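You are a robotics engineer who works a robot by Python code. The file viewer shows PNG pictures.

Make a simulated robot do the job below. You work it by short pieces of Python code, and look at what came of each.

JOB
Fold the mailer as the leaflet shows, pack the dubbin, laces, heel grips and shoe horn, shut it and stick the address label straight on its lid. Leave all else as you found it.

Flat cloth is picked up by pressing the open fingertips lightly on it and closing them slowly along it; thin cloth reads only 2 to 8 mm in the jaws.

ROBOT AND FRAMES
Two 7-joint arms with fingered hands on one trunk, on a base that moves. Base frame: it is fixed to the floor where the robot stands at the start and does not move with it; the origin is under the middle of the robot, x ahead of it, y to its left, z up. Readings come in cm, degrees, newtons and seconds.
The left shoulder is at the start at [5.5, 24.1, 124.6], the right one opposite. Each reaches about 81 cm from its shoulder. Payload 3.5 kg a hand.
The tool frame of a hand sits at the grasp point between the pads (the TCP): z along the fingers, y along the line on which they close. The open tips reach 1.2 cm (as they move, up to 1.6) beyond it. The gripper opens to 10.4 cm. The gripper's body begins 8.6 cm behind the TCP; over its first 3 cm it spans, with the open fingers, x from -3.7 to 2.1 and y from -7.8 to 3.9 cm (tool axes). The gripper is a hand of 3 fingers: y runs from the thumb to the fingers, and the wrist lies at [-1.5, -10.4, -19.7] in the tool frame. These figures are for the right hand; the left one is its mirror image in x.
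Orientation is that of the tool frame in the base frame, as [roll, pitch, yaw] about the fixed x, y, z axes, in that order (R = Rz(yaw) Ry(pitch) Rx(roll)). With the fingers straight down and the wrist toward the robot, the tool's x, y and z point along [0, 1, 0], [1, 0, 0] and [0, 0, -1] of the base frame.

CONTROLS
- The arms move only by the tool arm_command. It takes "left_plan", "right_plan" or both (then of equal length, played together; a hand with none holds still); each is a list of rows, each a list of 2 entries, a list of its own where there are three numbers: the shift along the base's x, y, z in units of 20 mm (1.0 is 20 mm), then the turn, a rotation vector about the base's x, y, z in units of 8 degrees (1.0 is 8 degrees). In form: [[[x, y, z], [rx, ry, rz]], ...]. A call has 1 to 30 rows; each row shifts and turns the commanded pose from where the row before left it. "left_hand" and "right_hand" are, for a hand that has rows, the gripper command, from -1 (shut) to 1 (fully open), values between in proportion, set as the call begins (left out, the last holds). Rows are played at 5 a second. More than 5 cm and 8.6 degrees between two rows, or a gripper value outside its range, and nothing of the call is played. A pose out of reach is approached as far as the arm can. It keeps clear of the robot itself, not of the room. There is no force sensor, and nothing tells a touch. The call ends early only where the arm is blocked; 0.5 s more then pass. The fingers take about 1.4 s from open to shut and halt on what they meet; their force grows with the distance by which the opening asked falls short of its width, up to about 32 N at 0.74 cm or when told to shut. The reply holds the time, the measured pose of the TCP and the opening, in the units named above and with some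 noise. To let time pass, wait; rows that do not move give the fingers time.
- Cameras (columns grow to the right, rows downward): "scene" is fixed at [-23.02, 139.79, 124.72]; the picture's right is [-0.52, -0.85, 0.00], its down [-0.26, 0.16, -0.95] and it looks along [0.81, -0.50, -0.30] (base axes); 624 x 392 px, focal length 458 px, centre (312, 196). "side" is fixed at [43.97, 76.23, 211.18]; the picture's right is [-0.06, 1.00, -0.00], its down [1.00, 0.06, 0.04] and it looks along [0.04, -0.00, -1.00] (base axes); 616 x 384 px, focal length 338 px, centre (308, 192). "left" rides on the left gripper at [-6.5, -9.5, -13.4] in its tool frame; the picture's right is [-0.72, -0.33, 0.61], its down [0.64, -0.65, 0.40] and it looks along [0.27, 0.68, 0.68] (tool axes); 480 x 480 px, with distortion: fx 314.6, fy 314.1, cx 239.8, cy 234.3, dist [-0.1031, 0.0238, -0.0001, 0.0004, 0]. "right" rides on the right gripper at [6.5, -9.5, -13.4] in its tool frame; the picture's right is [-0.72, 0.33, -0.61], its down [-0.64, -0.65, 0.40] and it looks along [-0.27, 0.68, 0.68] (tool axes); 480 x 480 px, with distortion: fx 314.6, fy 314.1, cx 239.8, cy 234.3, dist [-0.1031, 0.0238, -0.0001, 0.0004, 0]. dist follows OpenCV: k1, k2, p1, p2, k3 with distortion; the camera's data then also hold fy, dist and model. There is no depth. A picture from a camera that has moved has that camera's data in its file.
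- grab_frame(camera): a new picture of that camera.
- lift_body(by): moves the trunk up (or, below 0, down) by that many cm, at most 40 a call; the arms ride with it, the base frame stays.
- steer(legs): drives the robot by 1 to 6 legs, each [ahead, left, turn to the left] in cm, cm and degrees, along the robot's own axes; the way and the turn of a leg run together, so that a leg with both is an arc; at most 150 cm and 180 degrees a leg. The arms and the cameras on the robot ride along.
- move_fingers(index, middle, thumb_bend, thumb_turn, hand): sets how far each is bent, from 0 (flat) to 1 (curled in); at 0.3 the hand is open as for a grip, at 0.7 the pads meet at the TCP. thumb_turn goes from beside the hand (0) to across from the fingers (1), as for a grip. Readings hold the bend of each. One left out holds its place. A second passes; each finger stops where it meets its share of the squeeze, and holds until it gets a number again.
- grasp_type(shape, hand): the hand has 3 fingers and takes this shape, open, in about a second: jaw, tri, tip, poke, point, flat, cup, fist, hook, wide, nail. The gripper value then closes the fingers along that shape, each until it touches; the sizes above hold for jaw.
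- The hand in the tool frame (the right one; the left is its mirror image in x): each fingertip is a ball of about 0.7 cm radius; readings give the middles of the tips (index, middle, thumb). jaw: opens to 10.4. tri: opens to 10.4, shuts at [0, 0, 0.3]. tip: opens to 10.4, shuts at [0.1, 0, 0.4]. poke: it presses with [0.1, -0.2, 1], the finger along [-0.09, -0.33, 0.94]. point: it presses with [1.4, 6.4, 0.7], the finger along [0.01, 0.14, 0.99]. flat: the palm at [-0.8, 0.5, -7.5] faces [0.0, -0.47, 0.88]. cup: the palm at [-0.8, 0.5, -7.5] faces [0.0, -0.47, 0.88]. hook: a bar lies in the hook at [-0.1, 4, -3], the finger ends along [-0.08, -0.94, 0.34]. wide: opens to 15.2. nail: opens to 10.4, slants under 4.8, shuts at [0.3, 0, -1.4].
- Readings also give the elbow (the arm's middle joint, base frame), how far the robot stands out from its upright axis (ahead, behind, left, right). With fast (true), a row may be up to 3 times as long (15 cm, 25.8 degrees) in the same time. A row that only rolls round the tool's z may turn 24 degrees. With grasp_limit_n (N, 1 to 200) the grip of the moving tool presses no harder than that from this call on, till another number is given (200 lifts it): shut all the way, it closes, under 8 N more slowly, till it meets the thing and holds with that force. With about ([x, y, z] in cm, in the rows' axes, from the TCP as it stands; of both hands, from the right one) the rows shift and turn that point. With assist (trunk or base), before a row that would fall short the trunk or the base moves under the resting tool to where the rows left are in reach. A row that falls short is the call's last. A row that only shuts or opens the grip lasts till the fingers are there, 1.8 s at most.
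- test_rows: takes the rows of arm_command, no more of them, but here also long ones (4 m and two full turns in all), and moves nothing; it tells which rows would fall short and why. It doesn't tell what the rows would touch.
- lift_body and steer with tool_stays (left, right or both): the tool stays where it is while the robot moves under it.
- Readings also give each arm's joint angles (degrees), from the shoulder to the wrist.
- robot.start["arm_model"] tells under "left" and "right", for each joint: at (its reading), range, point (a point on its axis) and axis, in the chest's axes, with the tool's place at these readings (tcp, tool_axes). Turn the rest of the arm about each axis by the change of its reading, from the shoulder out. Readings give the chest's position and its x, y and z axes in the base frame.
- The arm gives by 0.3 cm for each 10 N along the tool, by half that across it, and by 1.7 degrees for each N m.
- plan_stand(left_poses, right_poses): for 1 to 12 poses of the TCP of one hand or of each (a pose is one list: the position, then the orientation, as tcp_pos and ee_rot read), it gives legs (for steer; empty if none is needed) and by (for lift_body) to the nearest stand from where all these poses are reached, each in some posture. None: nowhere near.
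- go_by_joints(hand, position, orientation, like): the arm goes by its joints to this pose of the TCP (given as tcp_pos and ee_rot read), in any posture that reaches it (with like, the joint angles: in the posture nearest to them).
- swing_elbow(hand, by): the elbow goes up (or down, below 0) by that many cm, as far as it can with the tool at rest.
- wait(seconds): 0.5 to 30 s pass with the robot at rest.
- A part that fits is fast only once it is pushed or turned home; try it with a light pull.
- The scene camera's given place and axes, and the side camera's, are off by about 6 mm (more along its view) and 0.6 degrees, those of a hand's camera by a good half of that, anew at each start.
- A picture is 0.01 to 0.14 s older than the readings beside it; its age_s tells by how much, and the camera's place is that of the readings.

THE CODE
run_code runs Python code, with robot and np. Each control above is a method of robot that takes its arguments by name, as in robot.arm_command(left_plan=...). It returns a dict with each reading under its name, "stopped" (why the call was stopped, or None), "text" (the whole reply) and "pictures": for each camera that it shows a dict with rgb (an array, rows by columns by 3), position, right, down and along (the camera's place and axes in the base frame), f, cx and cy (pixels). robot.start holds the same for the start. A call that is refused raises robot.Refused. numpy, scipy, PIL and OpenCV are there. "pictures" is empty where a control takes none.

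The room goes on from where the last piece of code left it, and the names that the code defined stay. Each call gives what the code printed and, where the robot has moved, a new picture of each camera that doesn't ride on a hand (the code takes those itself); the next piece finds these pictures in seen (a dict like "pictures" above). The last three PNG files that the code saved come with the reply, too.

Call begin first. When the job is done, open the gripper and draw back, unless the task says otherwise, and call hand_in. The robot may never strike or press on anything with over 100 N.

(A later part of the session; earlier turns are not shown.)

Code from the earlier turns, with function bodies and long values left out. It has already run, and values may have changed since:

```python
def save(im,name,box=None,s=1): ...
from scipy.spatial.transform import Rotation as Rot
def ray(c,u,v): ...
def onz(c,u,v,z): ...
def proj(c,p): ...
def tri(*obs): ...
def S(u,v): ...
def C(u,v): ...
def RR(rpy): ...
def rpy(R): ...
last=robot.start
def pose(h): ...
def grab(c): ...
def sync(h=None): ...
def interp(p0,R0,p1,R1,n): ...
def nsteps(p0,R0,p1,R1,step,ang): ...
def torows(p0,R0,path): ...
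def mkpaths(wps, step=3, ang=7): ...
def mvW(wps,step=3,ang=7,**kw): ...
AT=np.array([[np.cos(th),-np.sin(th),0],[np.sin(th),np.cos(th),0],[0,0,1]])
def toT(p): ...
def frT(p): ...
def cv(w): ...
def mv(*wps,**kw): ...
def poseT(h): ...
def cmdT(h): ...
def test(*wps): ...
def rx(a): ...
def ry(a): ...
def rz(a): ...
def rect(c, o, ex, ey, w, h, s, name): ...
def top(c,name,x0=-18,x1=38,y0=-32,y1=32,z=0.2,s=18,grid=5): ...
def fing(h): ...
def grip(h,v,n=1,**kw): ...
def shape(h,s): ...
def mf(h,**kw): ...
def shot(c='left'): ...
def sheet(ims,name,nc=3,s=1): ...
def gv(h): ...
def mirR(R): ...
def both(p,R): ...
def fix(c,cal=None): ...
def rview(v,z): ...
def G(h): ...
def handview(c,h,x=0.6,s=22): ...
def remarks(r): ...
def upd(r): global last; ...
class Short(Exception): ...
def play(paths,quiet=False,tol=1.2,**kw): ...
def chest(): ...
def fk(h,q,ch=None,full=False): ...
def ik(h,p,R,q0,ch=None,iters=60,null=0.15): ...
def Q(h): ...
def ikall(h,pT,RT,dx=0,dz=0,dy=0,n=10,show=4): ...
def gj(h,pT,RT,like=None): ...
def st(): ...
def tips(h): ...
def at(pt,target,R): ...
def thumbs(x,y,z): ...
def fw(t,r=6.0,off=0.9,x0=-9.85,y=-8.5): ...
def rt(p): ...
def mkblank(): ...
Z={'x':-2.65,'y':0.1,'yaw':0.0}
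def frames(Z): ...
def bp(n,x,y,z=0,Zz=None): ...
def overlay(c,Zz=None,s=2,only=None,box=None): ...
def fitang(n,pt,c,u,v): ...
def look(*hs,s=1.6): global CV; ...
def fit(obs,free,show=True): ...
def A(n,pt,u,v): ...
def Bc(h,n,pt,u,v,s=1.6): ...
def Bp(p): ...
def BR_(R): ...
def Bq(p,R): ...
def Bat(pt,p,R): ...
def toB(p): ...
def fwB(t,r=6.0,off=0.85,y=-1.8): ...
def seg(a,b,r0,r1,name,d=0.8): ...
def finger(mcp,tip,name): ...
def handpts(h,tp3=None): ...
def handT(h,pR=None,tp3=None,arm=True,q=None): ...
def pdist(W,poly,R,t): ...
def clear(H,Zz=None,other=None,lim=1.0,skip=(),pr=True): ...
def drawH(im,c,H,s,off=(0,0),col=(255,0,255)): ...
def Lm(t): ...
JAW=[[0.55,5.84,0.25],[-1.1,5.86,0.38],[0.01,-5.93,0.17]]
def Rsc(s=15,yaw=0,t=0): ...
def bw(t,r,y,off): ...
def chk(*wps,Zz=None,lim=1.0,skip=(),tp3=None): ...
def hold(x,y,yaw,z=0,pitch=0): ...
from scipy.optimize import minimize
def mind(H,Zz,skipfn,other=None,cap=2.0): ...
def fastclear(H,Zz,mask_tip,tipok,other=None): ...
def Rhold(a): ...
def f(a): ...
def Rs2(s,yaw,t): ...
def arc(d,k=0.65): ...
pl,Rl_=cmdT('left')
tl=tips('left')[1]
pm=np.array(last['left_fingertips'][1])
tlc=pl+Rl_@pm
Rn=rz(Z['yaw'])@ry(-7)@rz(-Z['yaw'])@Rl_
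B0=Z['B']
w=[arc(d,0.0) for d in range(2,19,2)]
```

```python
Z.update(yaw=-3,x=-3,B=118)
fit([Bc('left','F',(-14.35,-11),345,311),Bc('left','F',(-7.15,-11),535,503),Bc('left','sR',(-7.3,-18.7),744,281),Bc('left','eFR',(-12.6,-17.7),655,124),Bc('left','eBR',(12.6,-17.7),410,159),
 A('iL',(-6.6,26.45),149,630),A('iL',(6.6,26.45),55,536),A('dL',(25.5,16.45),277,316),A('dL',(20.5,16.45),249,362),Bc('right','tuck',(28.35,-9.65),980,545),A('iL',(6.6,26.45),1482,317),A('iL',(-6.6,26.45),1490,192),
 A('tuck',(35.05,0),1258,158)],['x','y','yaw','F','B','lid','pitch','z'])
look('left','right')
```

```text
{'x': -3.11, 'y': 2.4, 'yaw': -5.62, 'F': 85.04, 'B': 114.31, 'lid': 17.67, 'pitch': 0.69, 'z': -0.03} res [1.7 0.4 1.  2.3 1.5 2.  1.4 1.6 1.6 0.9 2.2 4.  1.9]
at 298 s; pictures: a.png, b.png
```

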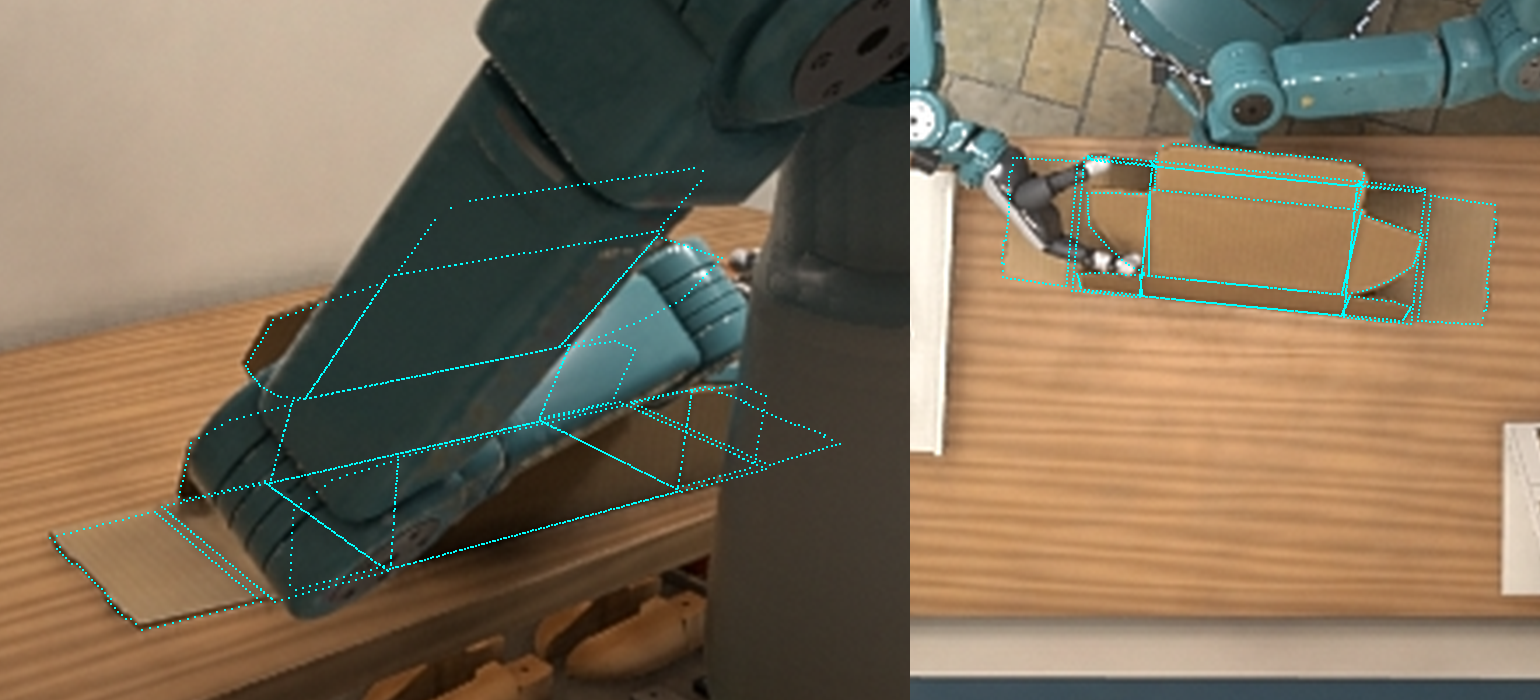

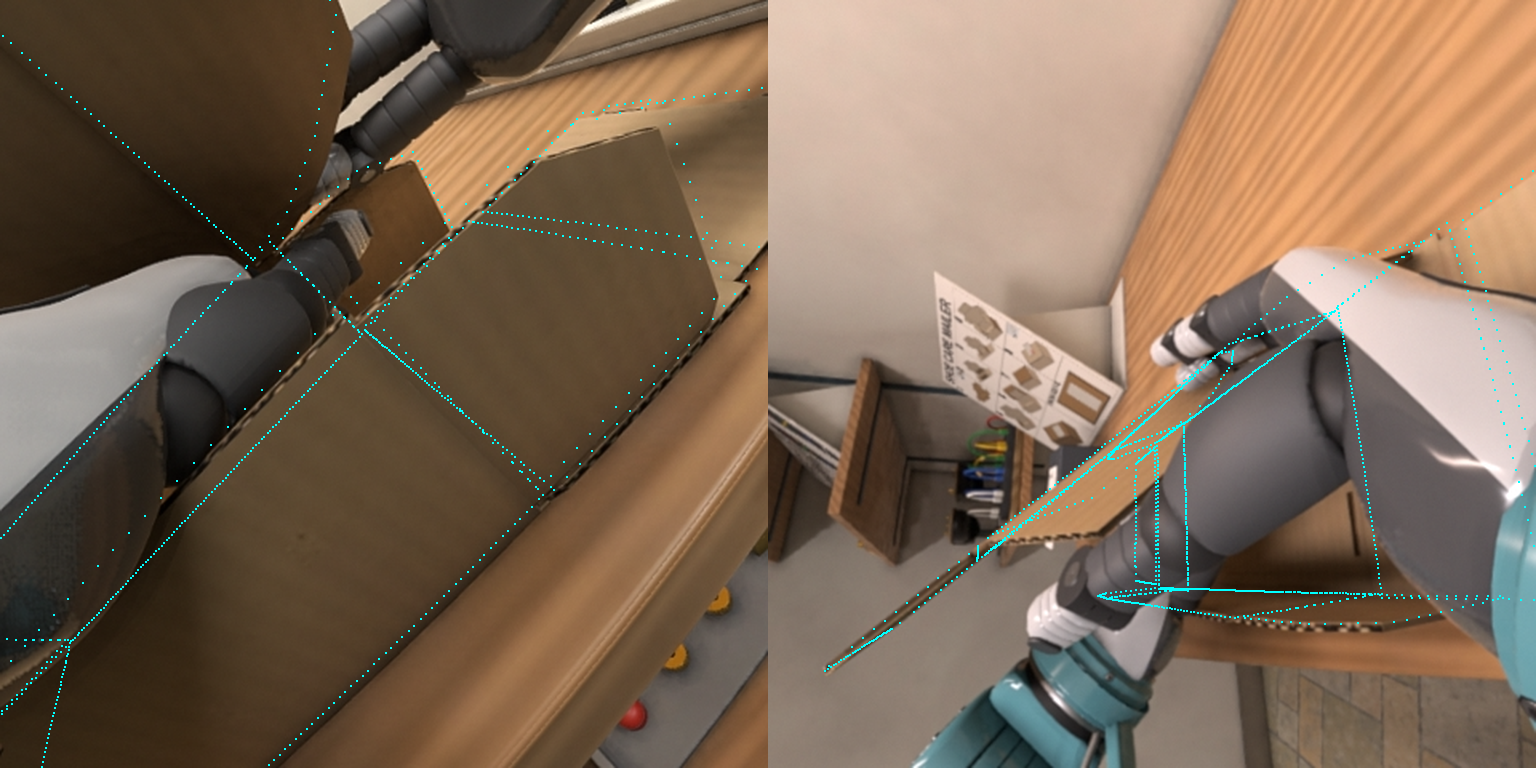

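```python
Z.update(pitch=0,z=0.05)
tB=toB(tips('right')[0]);R0=rz(-Z['yaw'])@cmdT('right')[1];it=np.array(last['right_fingertips'][0])
mv(*[arc(-d,0.0) for d in range(5,56,5)])
upd(robot.wait(seconds=1.5))
Z.update(B=83,lid=1,dR=1);look('left','right')
```

```text
right at [  3.51 -12.11  11.26] err [-0.04 -0.1   0.13] ang 0.2 w 10.37 t 300.9
at 302 s; pictures: scene, side, a.png, b.png
```

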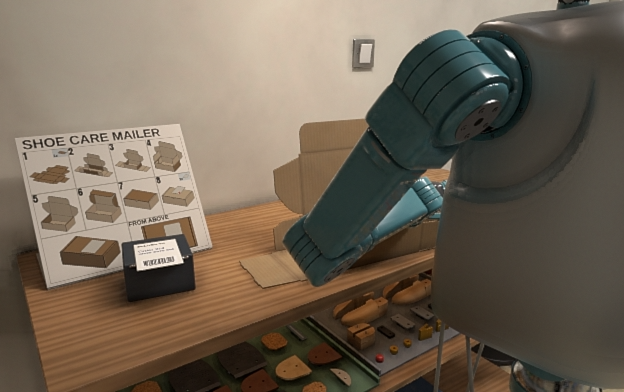

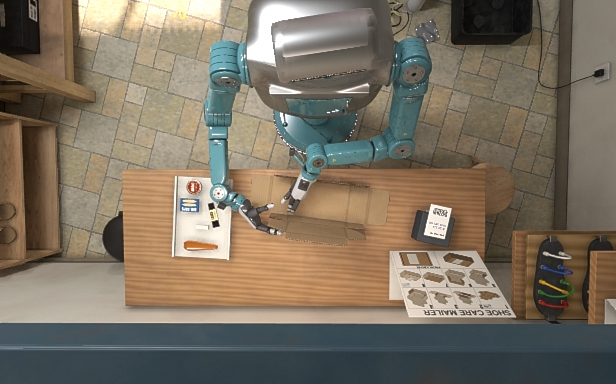

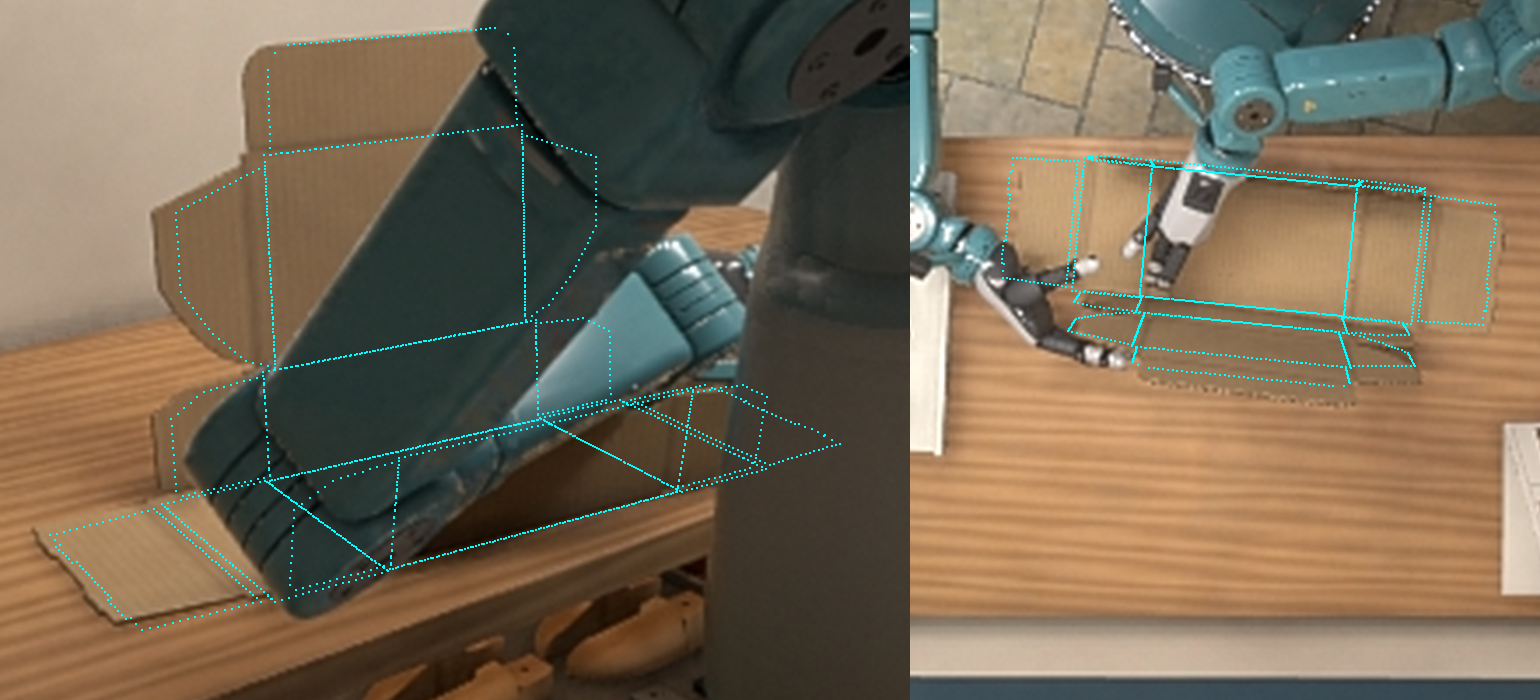

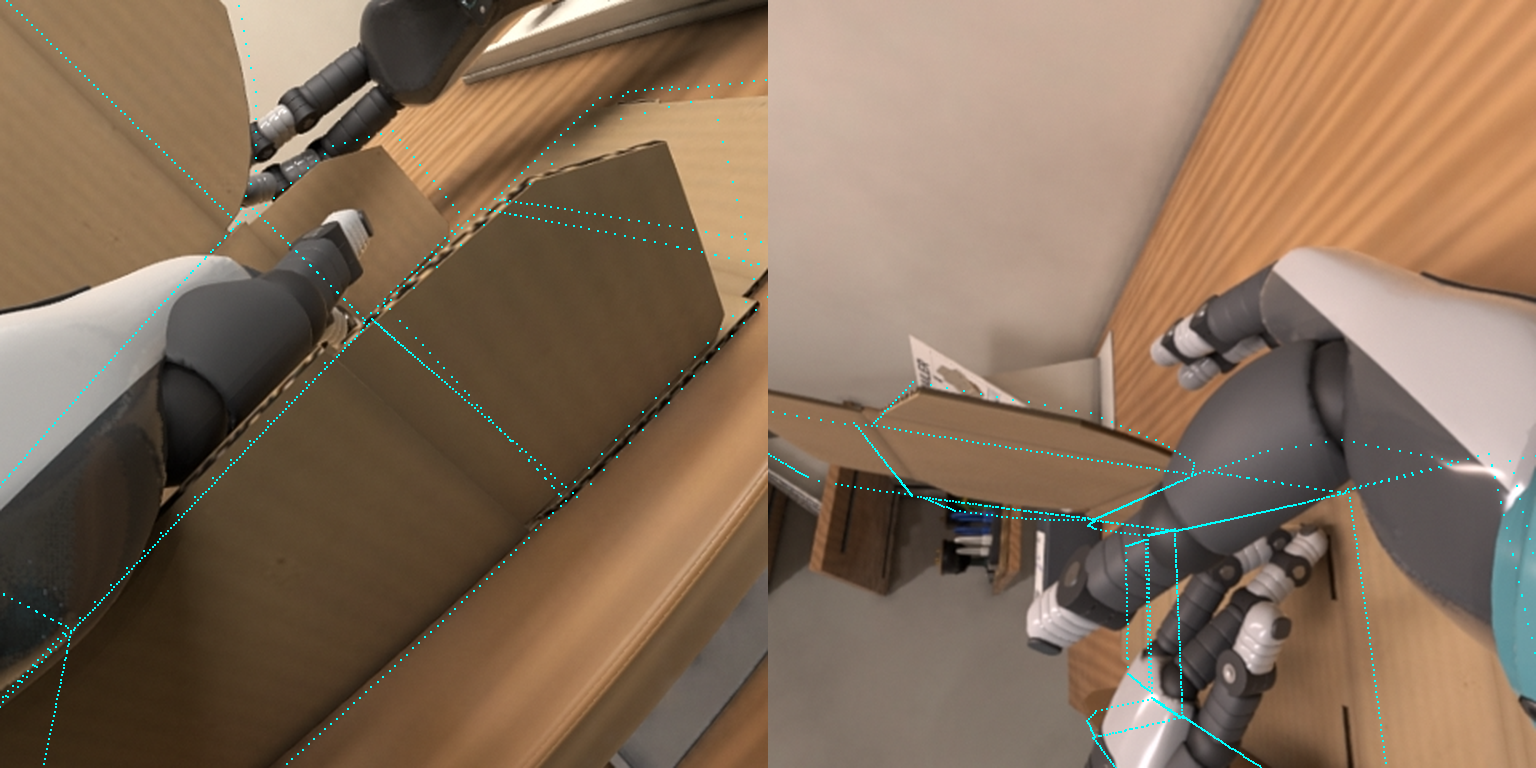

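```python
fit([Bc('left','F',(-14.35,-11),330,343),Bc('left','F',(-7.15,-11),530,523),Bc('left','sR',(-7.3,-18.7),758,302),Bc('left','eFR',(-12.6,-17.7),664,141),Bc('left','eBR',(12.6,-17.7),380,146),
 A('iL',(-6.6,26.45),122,625),A('iL',(6.6,26.45),35,530),A('dL',(25.5,16.45),151,214),A('dL',(20.5,16.45),158,287),A('lid',(28.35,10.1),241,155),A('eBL',(12.6,17.7),151,420),Bc('right','tuck',(28.35,-9.65),850,403),A('iL',(6.6,26.45),1490,331),A('iL',(-6.6,26.45),1503,207),
 A('tuck',(35.05,0),1250,395)],['x','y','yaw','F','B','lid'])
print(toB(tips('left')))
```

```text
{'x': -2.6, 'y': 3.25, 'yaw': -6.47, 'F': 85.81, 'B': 80.5, 'lid': 1.24} res [ 1.   1.1  1.9  3.6  1.8  1.3  1.   1.5  1.3  0.6  1.1 11.3  0.6  1.8  0.6]
[[  4.71 -10.84   1.3 ]
 [  4.83  -9.75   0.85]
 [  1.75 -13.22   5.53]]
at 302 s; pictures: none, as the robot has not moved
```

```python
mt=np.array(JAW[1]);HL=handT('left')
def Rv(R0,a): return Rot.from_rotvec(np.radians(a)).as_matrix()@R0
R00=rz(-Z['yaw'])@cmdT('right')[1]
def f(a,ret=False):
    tot=[]
    for t,k in((80,0),(122,a[3])):
        pR=Bat(mt,bw(t,6.2,-9.6,0.9),ry(-k)@Rv(R00,a[:3]))
        H=handT('right',pR,JAW,arm=False);m=np.array([n=='midT' for n in H[2]])
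        if ret: clear(handT('right',pR,JAW),dict(Z,B=t,lid=0,dR=0),HL,lim=1);print(ik('right',frT(pR[0]),AT@pR[1],Q('right')))
        d=fastclear(H,dict(Z,B=t,lid=0,dR=0),m,('B','eBR','lid'),HL);tot+=list(d.min(1))
        wr=frT(pR[0]+pR[1]@[-1.5,-10.4,-19.7]);tot.append((54-np.linalg.norm(wr-fk('right',Q('right'),None,True)[2][1]))/3)
    return np.log(np.exp(-4*np.array(tot)).sum())/4+1e-4*(a[:3]**2).sum()
so=min((minimize(f,x0,method='Nelder-Mead',options=dict(maxfev=250,initial_simplex=np.array(x0)+np.vstack([np.zeros(4),np.eye(4)*12]))) for x0 in([0,0,20,20],[-25,0,25,20],[-15,-20,35,10])),key=lambda s:s.fun)
print(so.x,so.fun);f(so.x,True);ab=so.x
```

```text
[-17.03   1.07  26.8   19.34] 0.15133407264319246
    {'midT/B': 0.0, 'midT/eBR': 0.4, 'mid2/B': 0.5, 'midT/lid': 0.5, 'mid2/eBR': 0.5, 'idxT/B': 0.7, 'idxT/lid': 0.7, 'midT/dR': 0.7, 'mid1/eBR': 0.9, 'idxT/dR': 0.9}
(array([ 37.6 ,  26.44, -21.86,  65.88, 104.9 , -79.43,  35.47]), np.float64(2.1347517569409628e-14), np.float64(35.57455727473955))
    {'midT/B': 0.0, 'midT/other': 0.2, 'midT/eBR': 0.4, 'mid2/B': 0.5, 'midT/lid': 0.5, 'mid2/eBR': 0.5, 'midT/dR': 0.7, 'th2/dR': 0.8, 'mid2/other': 0.8}
(array([ 21.26,  29.13, -15.2 ,  87.06, 100.85, -70.55,  23.61]), np.float64(2.4888217634743685e-14), np.float64(44.45358573990454))
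at 302 s; pictures: none, as the robot has not moved
```

```python
def pb(t,off=0.9,y=-9.7): return {'right':Bat(mt,bw(t,6.2,y,off),ry(-ab[3]*(t-80)/42)@Rv(R00,ab[:3]))}
clear(HL,dict(Z,B=122,lid=0),lim=0.8)
w=[{'right':Bat(mt,bw(66,8,-12,0.9),Rv(R00,ab[:3]*0.7))},pb(70)];chk(*w);mv(*w,step=1.5,ang=5)
mv(*[pb(t) for t in range(76,112,4)]);print(toB(tips('left')),toB(tips('right')))
Z.update(B=106,lid=0);look('left','right')
```

```text
{'palm/F': -0.4, 'idx1/B': -0.2, 'midT/floor': -0.1, 'idx2/B': -0.1, 'idx2/eBR': 0.1, 'idx1/eBR': 0.1, 'midT/table': 0.1, 'idx1/lid': 0.2, 'idx1/dR': 0.3, 'idxT/floor': 0.4, 'mid2/B': 0.4, 'mid1/B': 0.4, 'idxT/B': 0.4, 'idxT/eBR': 0.4, 'idxT/sR': 0.4, 'mid1/lid': 0.5, 'midT/B': 0.6, 'idx2/lid': 0.6, 'idxT/table': 0.6, 'idx2/dR': 0.8}
chk n 5 {} margin {'right': 32} err {'right': np.float64(0.0)}
right at [ 3.46 -9.9  10.3 ] err [0.05 0.07 0.15] ang 0.2 w 10.37 t 305.3
right at [-1.72 -9.44  9.91] err [ 0.11 -0.06  0.11] ang 0.2 w 10.39 t 307.7
[[  4.77 -10.97   1.29]
 [  4.99  -9.95   0.98]
 [  1.84 -13.35   5.54]] [[  6.79  -9.38   7.9 ]
 [  6.21  -9.69   6.35]
 [ -2.48 -15.14  12.57]]
at 308 s; pictures: scene, side, a.png, b.png
```

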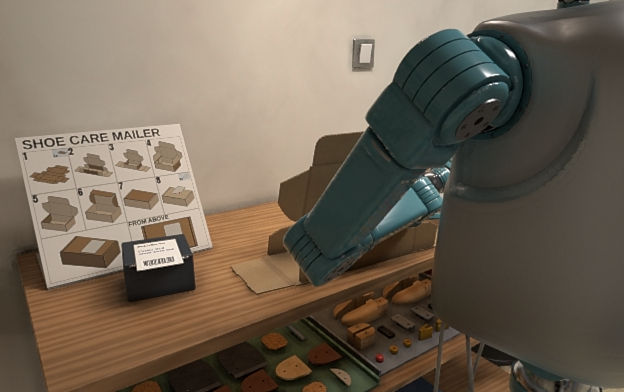

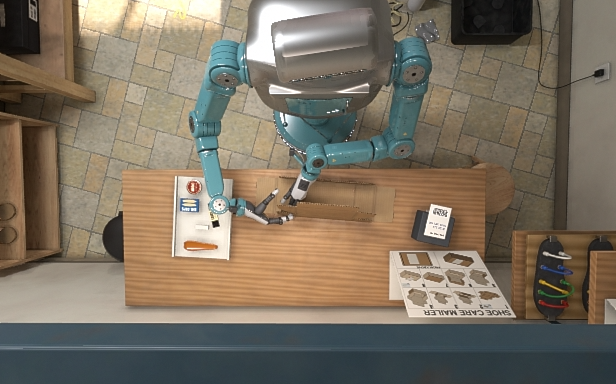

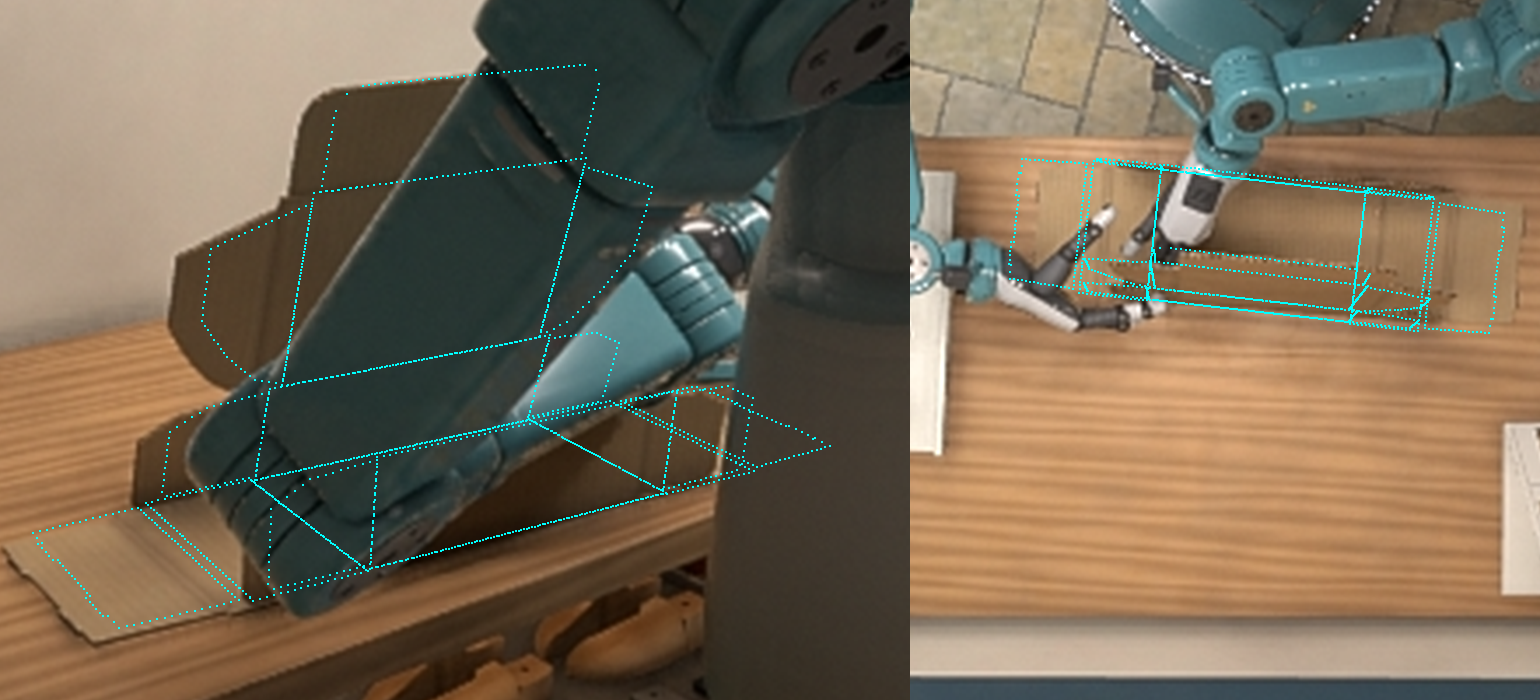

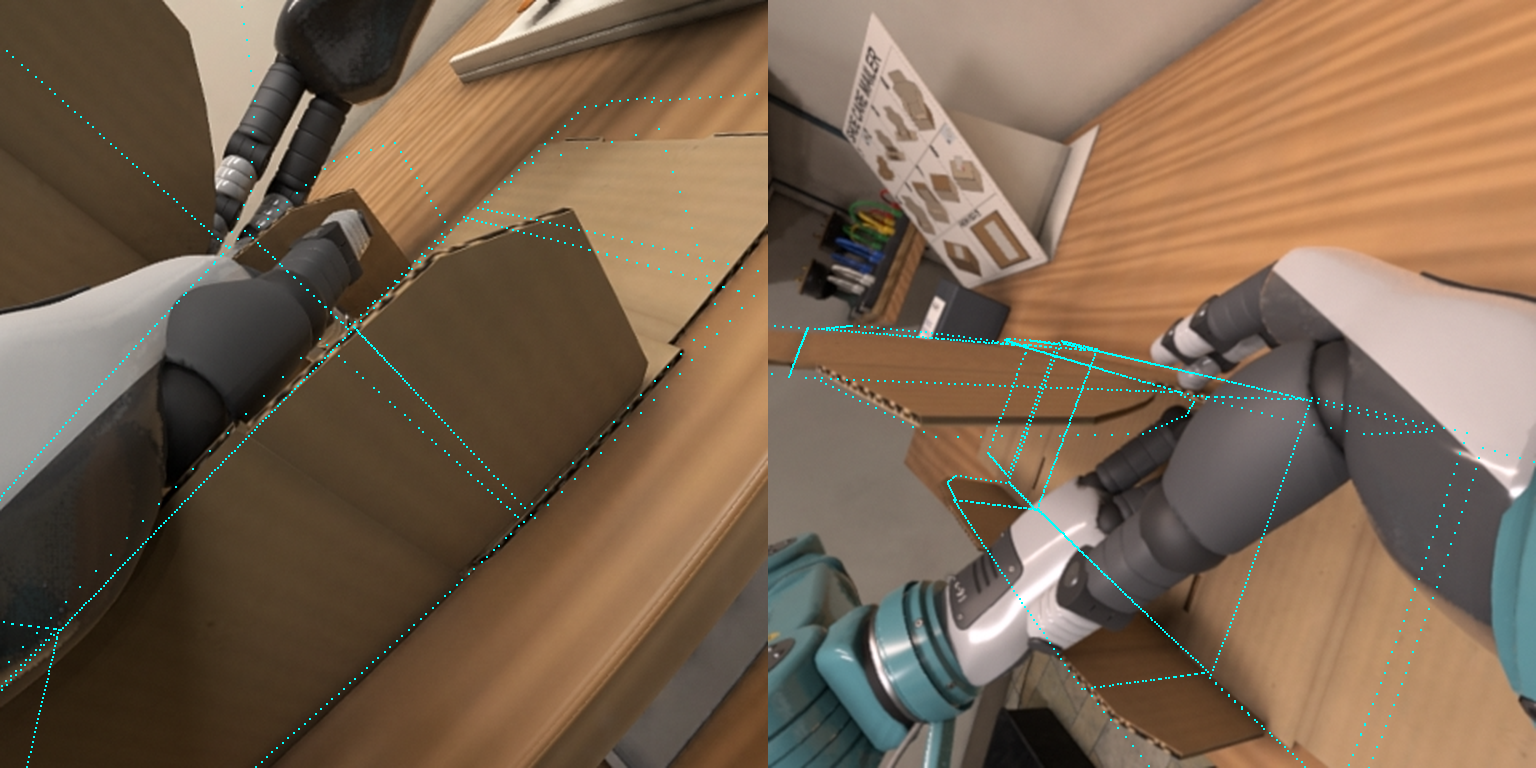

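```python
Z.update(y=5.5)
fit([Bc('left','F',(-14.35,-11),236,420),Bc('left','F',(-7.15,-11),472,568),Bc('left','sR',(-7.3,-18.7),682,350),Bc('left','eFR',(-12.6,-17.7),571,210),Bc('left','eBR',(12.6,-17.7),355,190),
 A('iL',(-6.6,26.45),96,644),A('iL',(6.6,26.45),3,548),A('dL',(25.5,16.45),175,257),A('dL',(20.5,16.45),167,326),A('lid',(28.35,10.1),281,196),A('eBL',(12.6,17.7),135,441),A('iL',(6.6,26.45),1513,322),A('iL',(-6.6,26.45),1522,206),
 A('tuck',(35.05,0),1280,258)],['x','y','yaw','F','B','lid'])
for i in range(5):
    upd(robot.wait(seconds=0.5));print(last['left_fingertips'][:2],last['left_bend'],poseT('left')[0]-cmdT('left')[0])
print(toB(tips('left')),toB(tips('right')))
look('left','right')
```

```text
{'x': -2.51, 'y': 5.4, 'yaw': -4.51, 'F': 85.16, 'B': 108.71, 'lid': -5.09} res [1.4 6.6 3.5 5.7 3.3 0.9 0.4 1.7 2.3 0.8 2.3 1.2 0.1 3. ]
[[-0.59, 6.91, -0.28], [1.18, 6.91, 0.52]] [0.22, 0.24, 0.33, 0.14] [-0.02 -0.39  0.63]
[[-0.59, 6.91, -0.28], [1.48, 7.08, 0.05]] [0.22, 0.23, 0.33, 0.14] [ 0.03 -0.13  0.34]
[[-0.83, 7.01, -0.15], [0.53, 6.93, 0.31]] [0.22, 0.24, 0.33, 0.14] [0.02 0.02 0.43]
[[-0.79, 6.93, -0.21], [1.88, 6.9, 0.23]] [0.22, 0.24, 0.33, 0.14] [-0.02 -0.4   0.43]
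[[-0.79, 6.93, -0.21], [0.71, 6.91, 0.04]] [0.22, 0.25, 0.33, 0.14] [0.13 0.09 0.33]
[[  4.35 -13.22   1.26]
 [  4.77 -11.8    0.91]
 [  1.4  -15.48   5.56]] [[  6.64 -11.61   7.94]
 [  6.05 -11.96   6.32]
 [ -2.81 -17.06  12.64]]
at 310 s; pictures: scene, side, a.png, b.png
```

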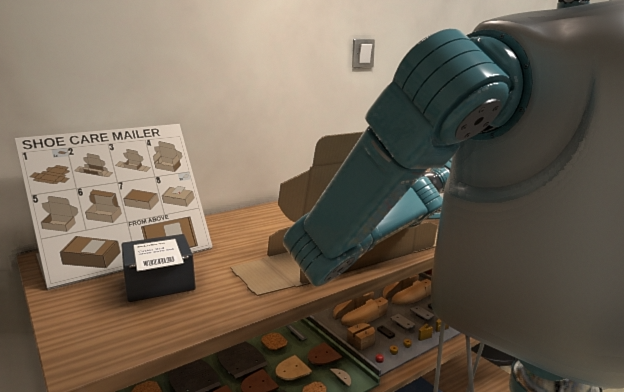

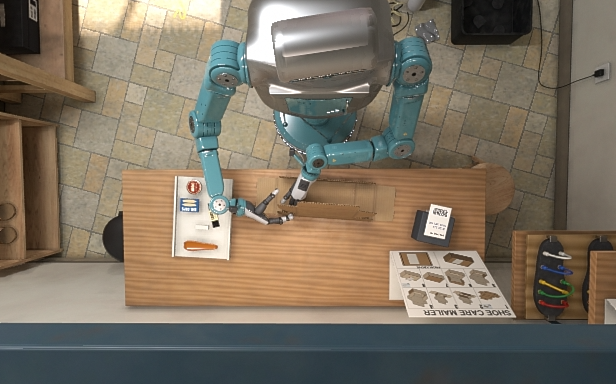

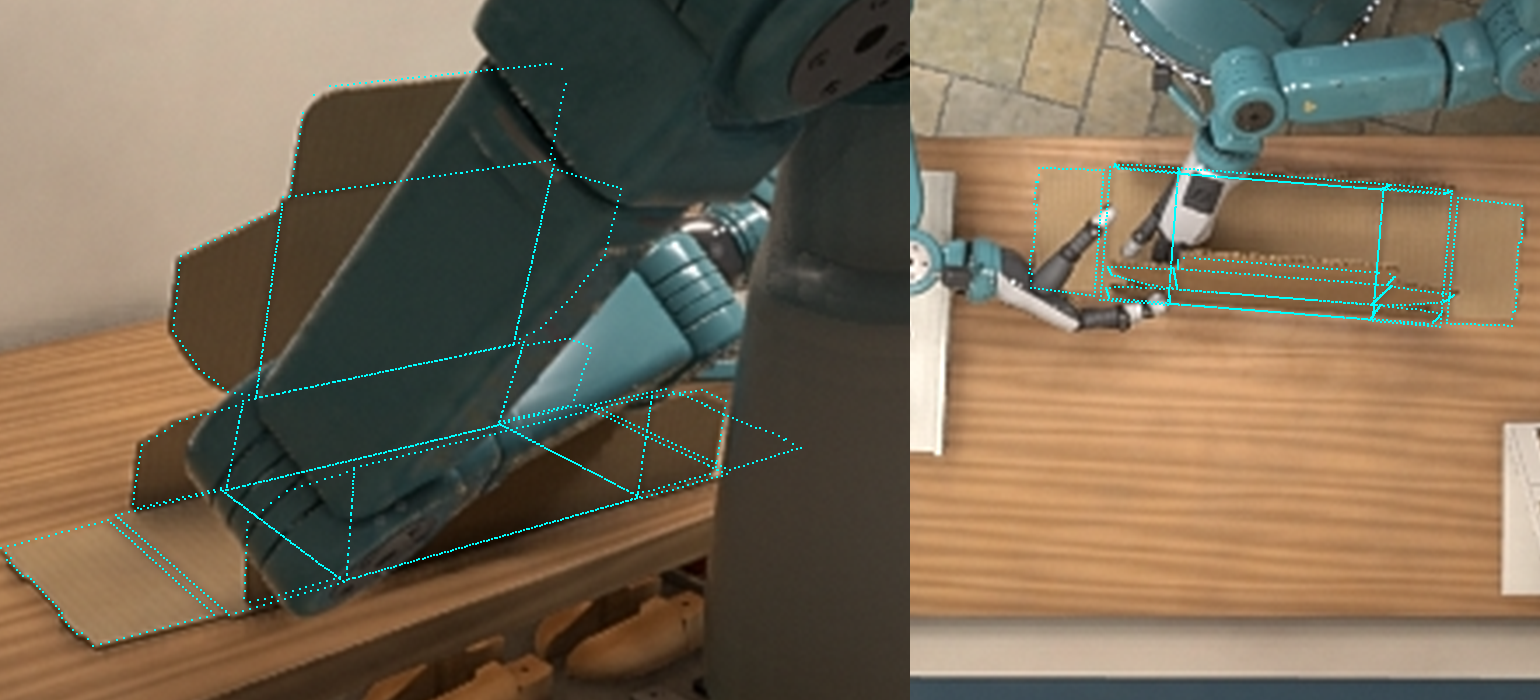

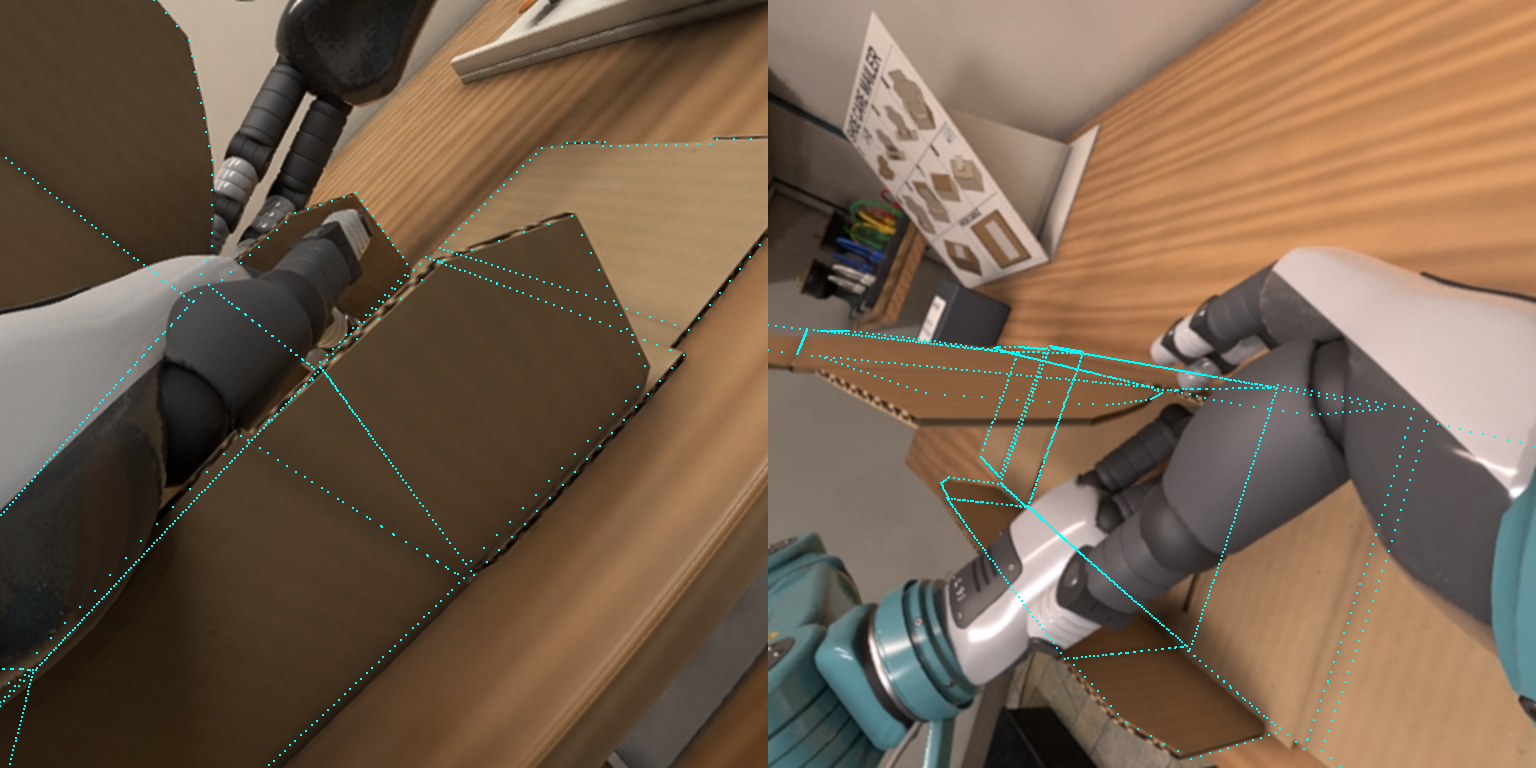

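```python
tB=toB(tips('right')[1]);R0=rz(-Z['yaw'])@cmdT('right')[1];it=np.array(last['right_fingertips'][1])
mv(*[arc(d,0.4) for d in range(3,20,2)])
Z.update(B=122,lid=0);look('left','right')
```

```text
right at [-3.58 -9.31  9.05] err [ 0.46 -0.18  0.35] ang 0.8 w 10.39 t 312.6
at 313 s; pictures: scene, side, a.png, b.png
```

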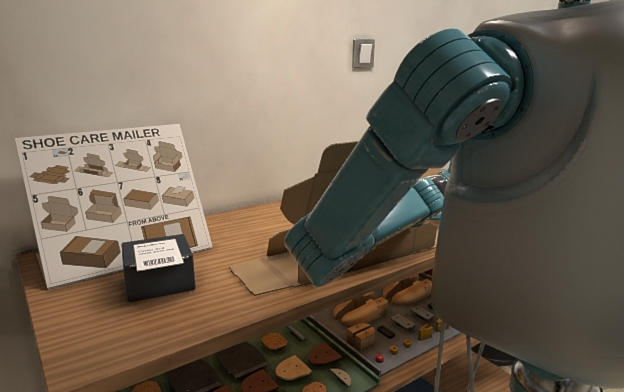

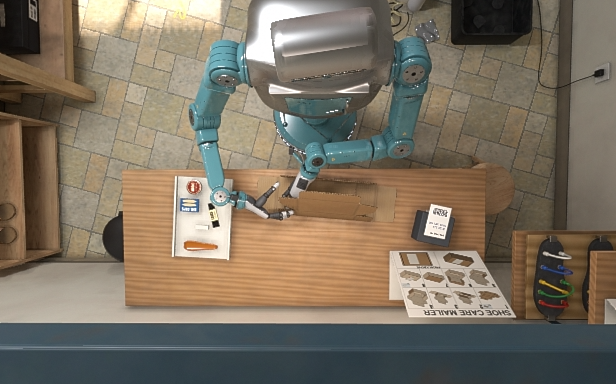

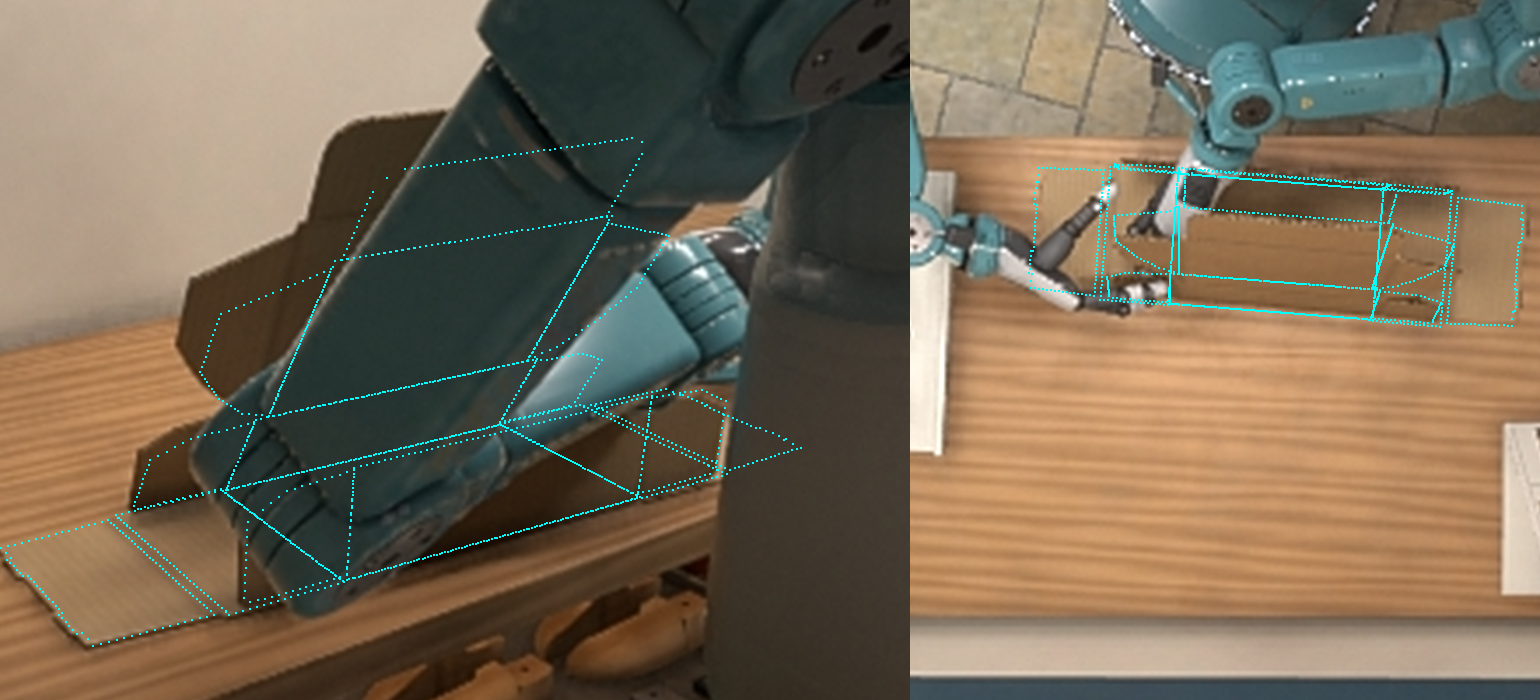

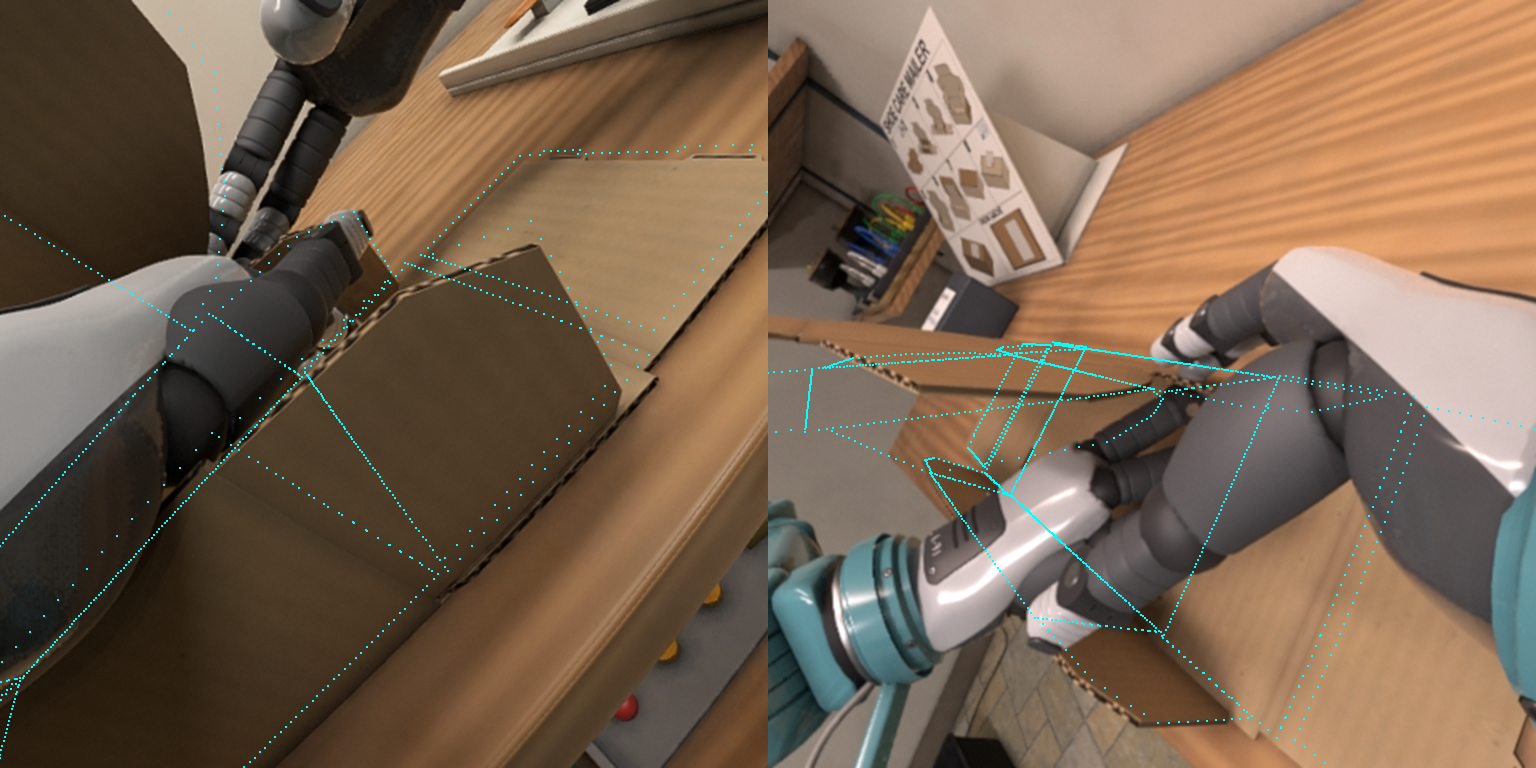

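```python
mv(*[arc(d,0.4) for d in (12,5,-5,-15,-25,-35)])
p,R=cmdT('left');mv({'left':(p+[-0.5,1,3.5],R)})
mf('left',index=0.08,middle=0.12);upd(robot.wait(seconds=0.5));print(fing('left'))
Z.update(B=81,lid=0);look('left','right')
```

```text
right at [ 3.13 -9.61 10.27] err [-0.03  0.08 -0.05] ang 0.5 w 10.37 t 314.3
left at [-5.84 -4.34  2.46] err [ 0.09  0.01 -0.1 ] ang 0.2 w 4.26 t 315.2
('fingers', 3.92, [0.08, 0.12, 0.34, 0.06], [[-1.02, 8.61, -1.33], [1.1, 8.9, -0.48], [-4.02, 5.68, -4.71]])
at 317 s; pictures: scene, side, a.png, b.png
```

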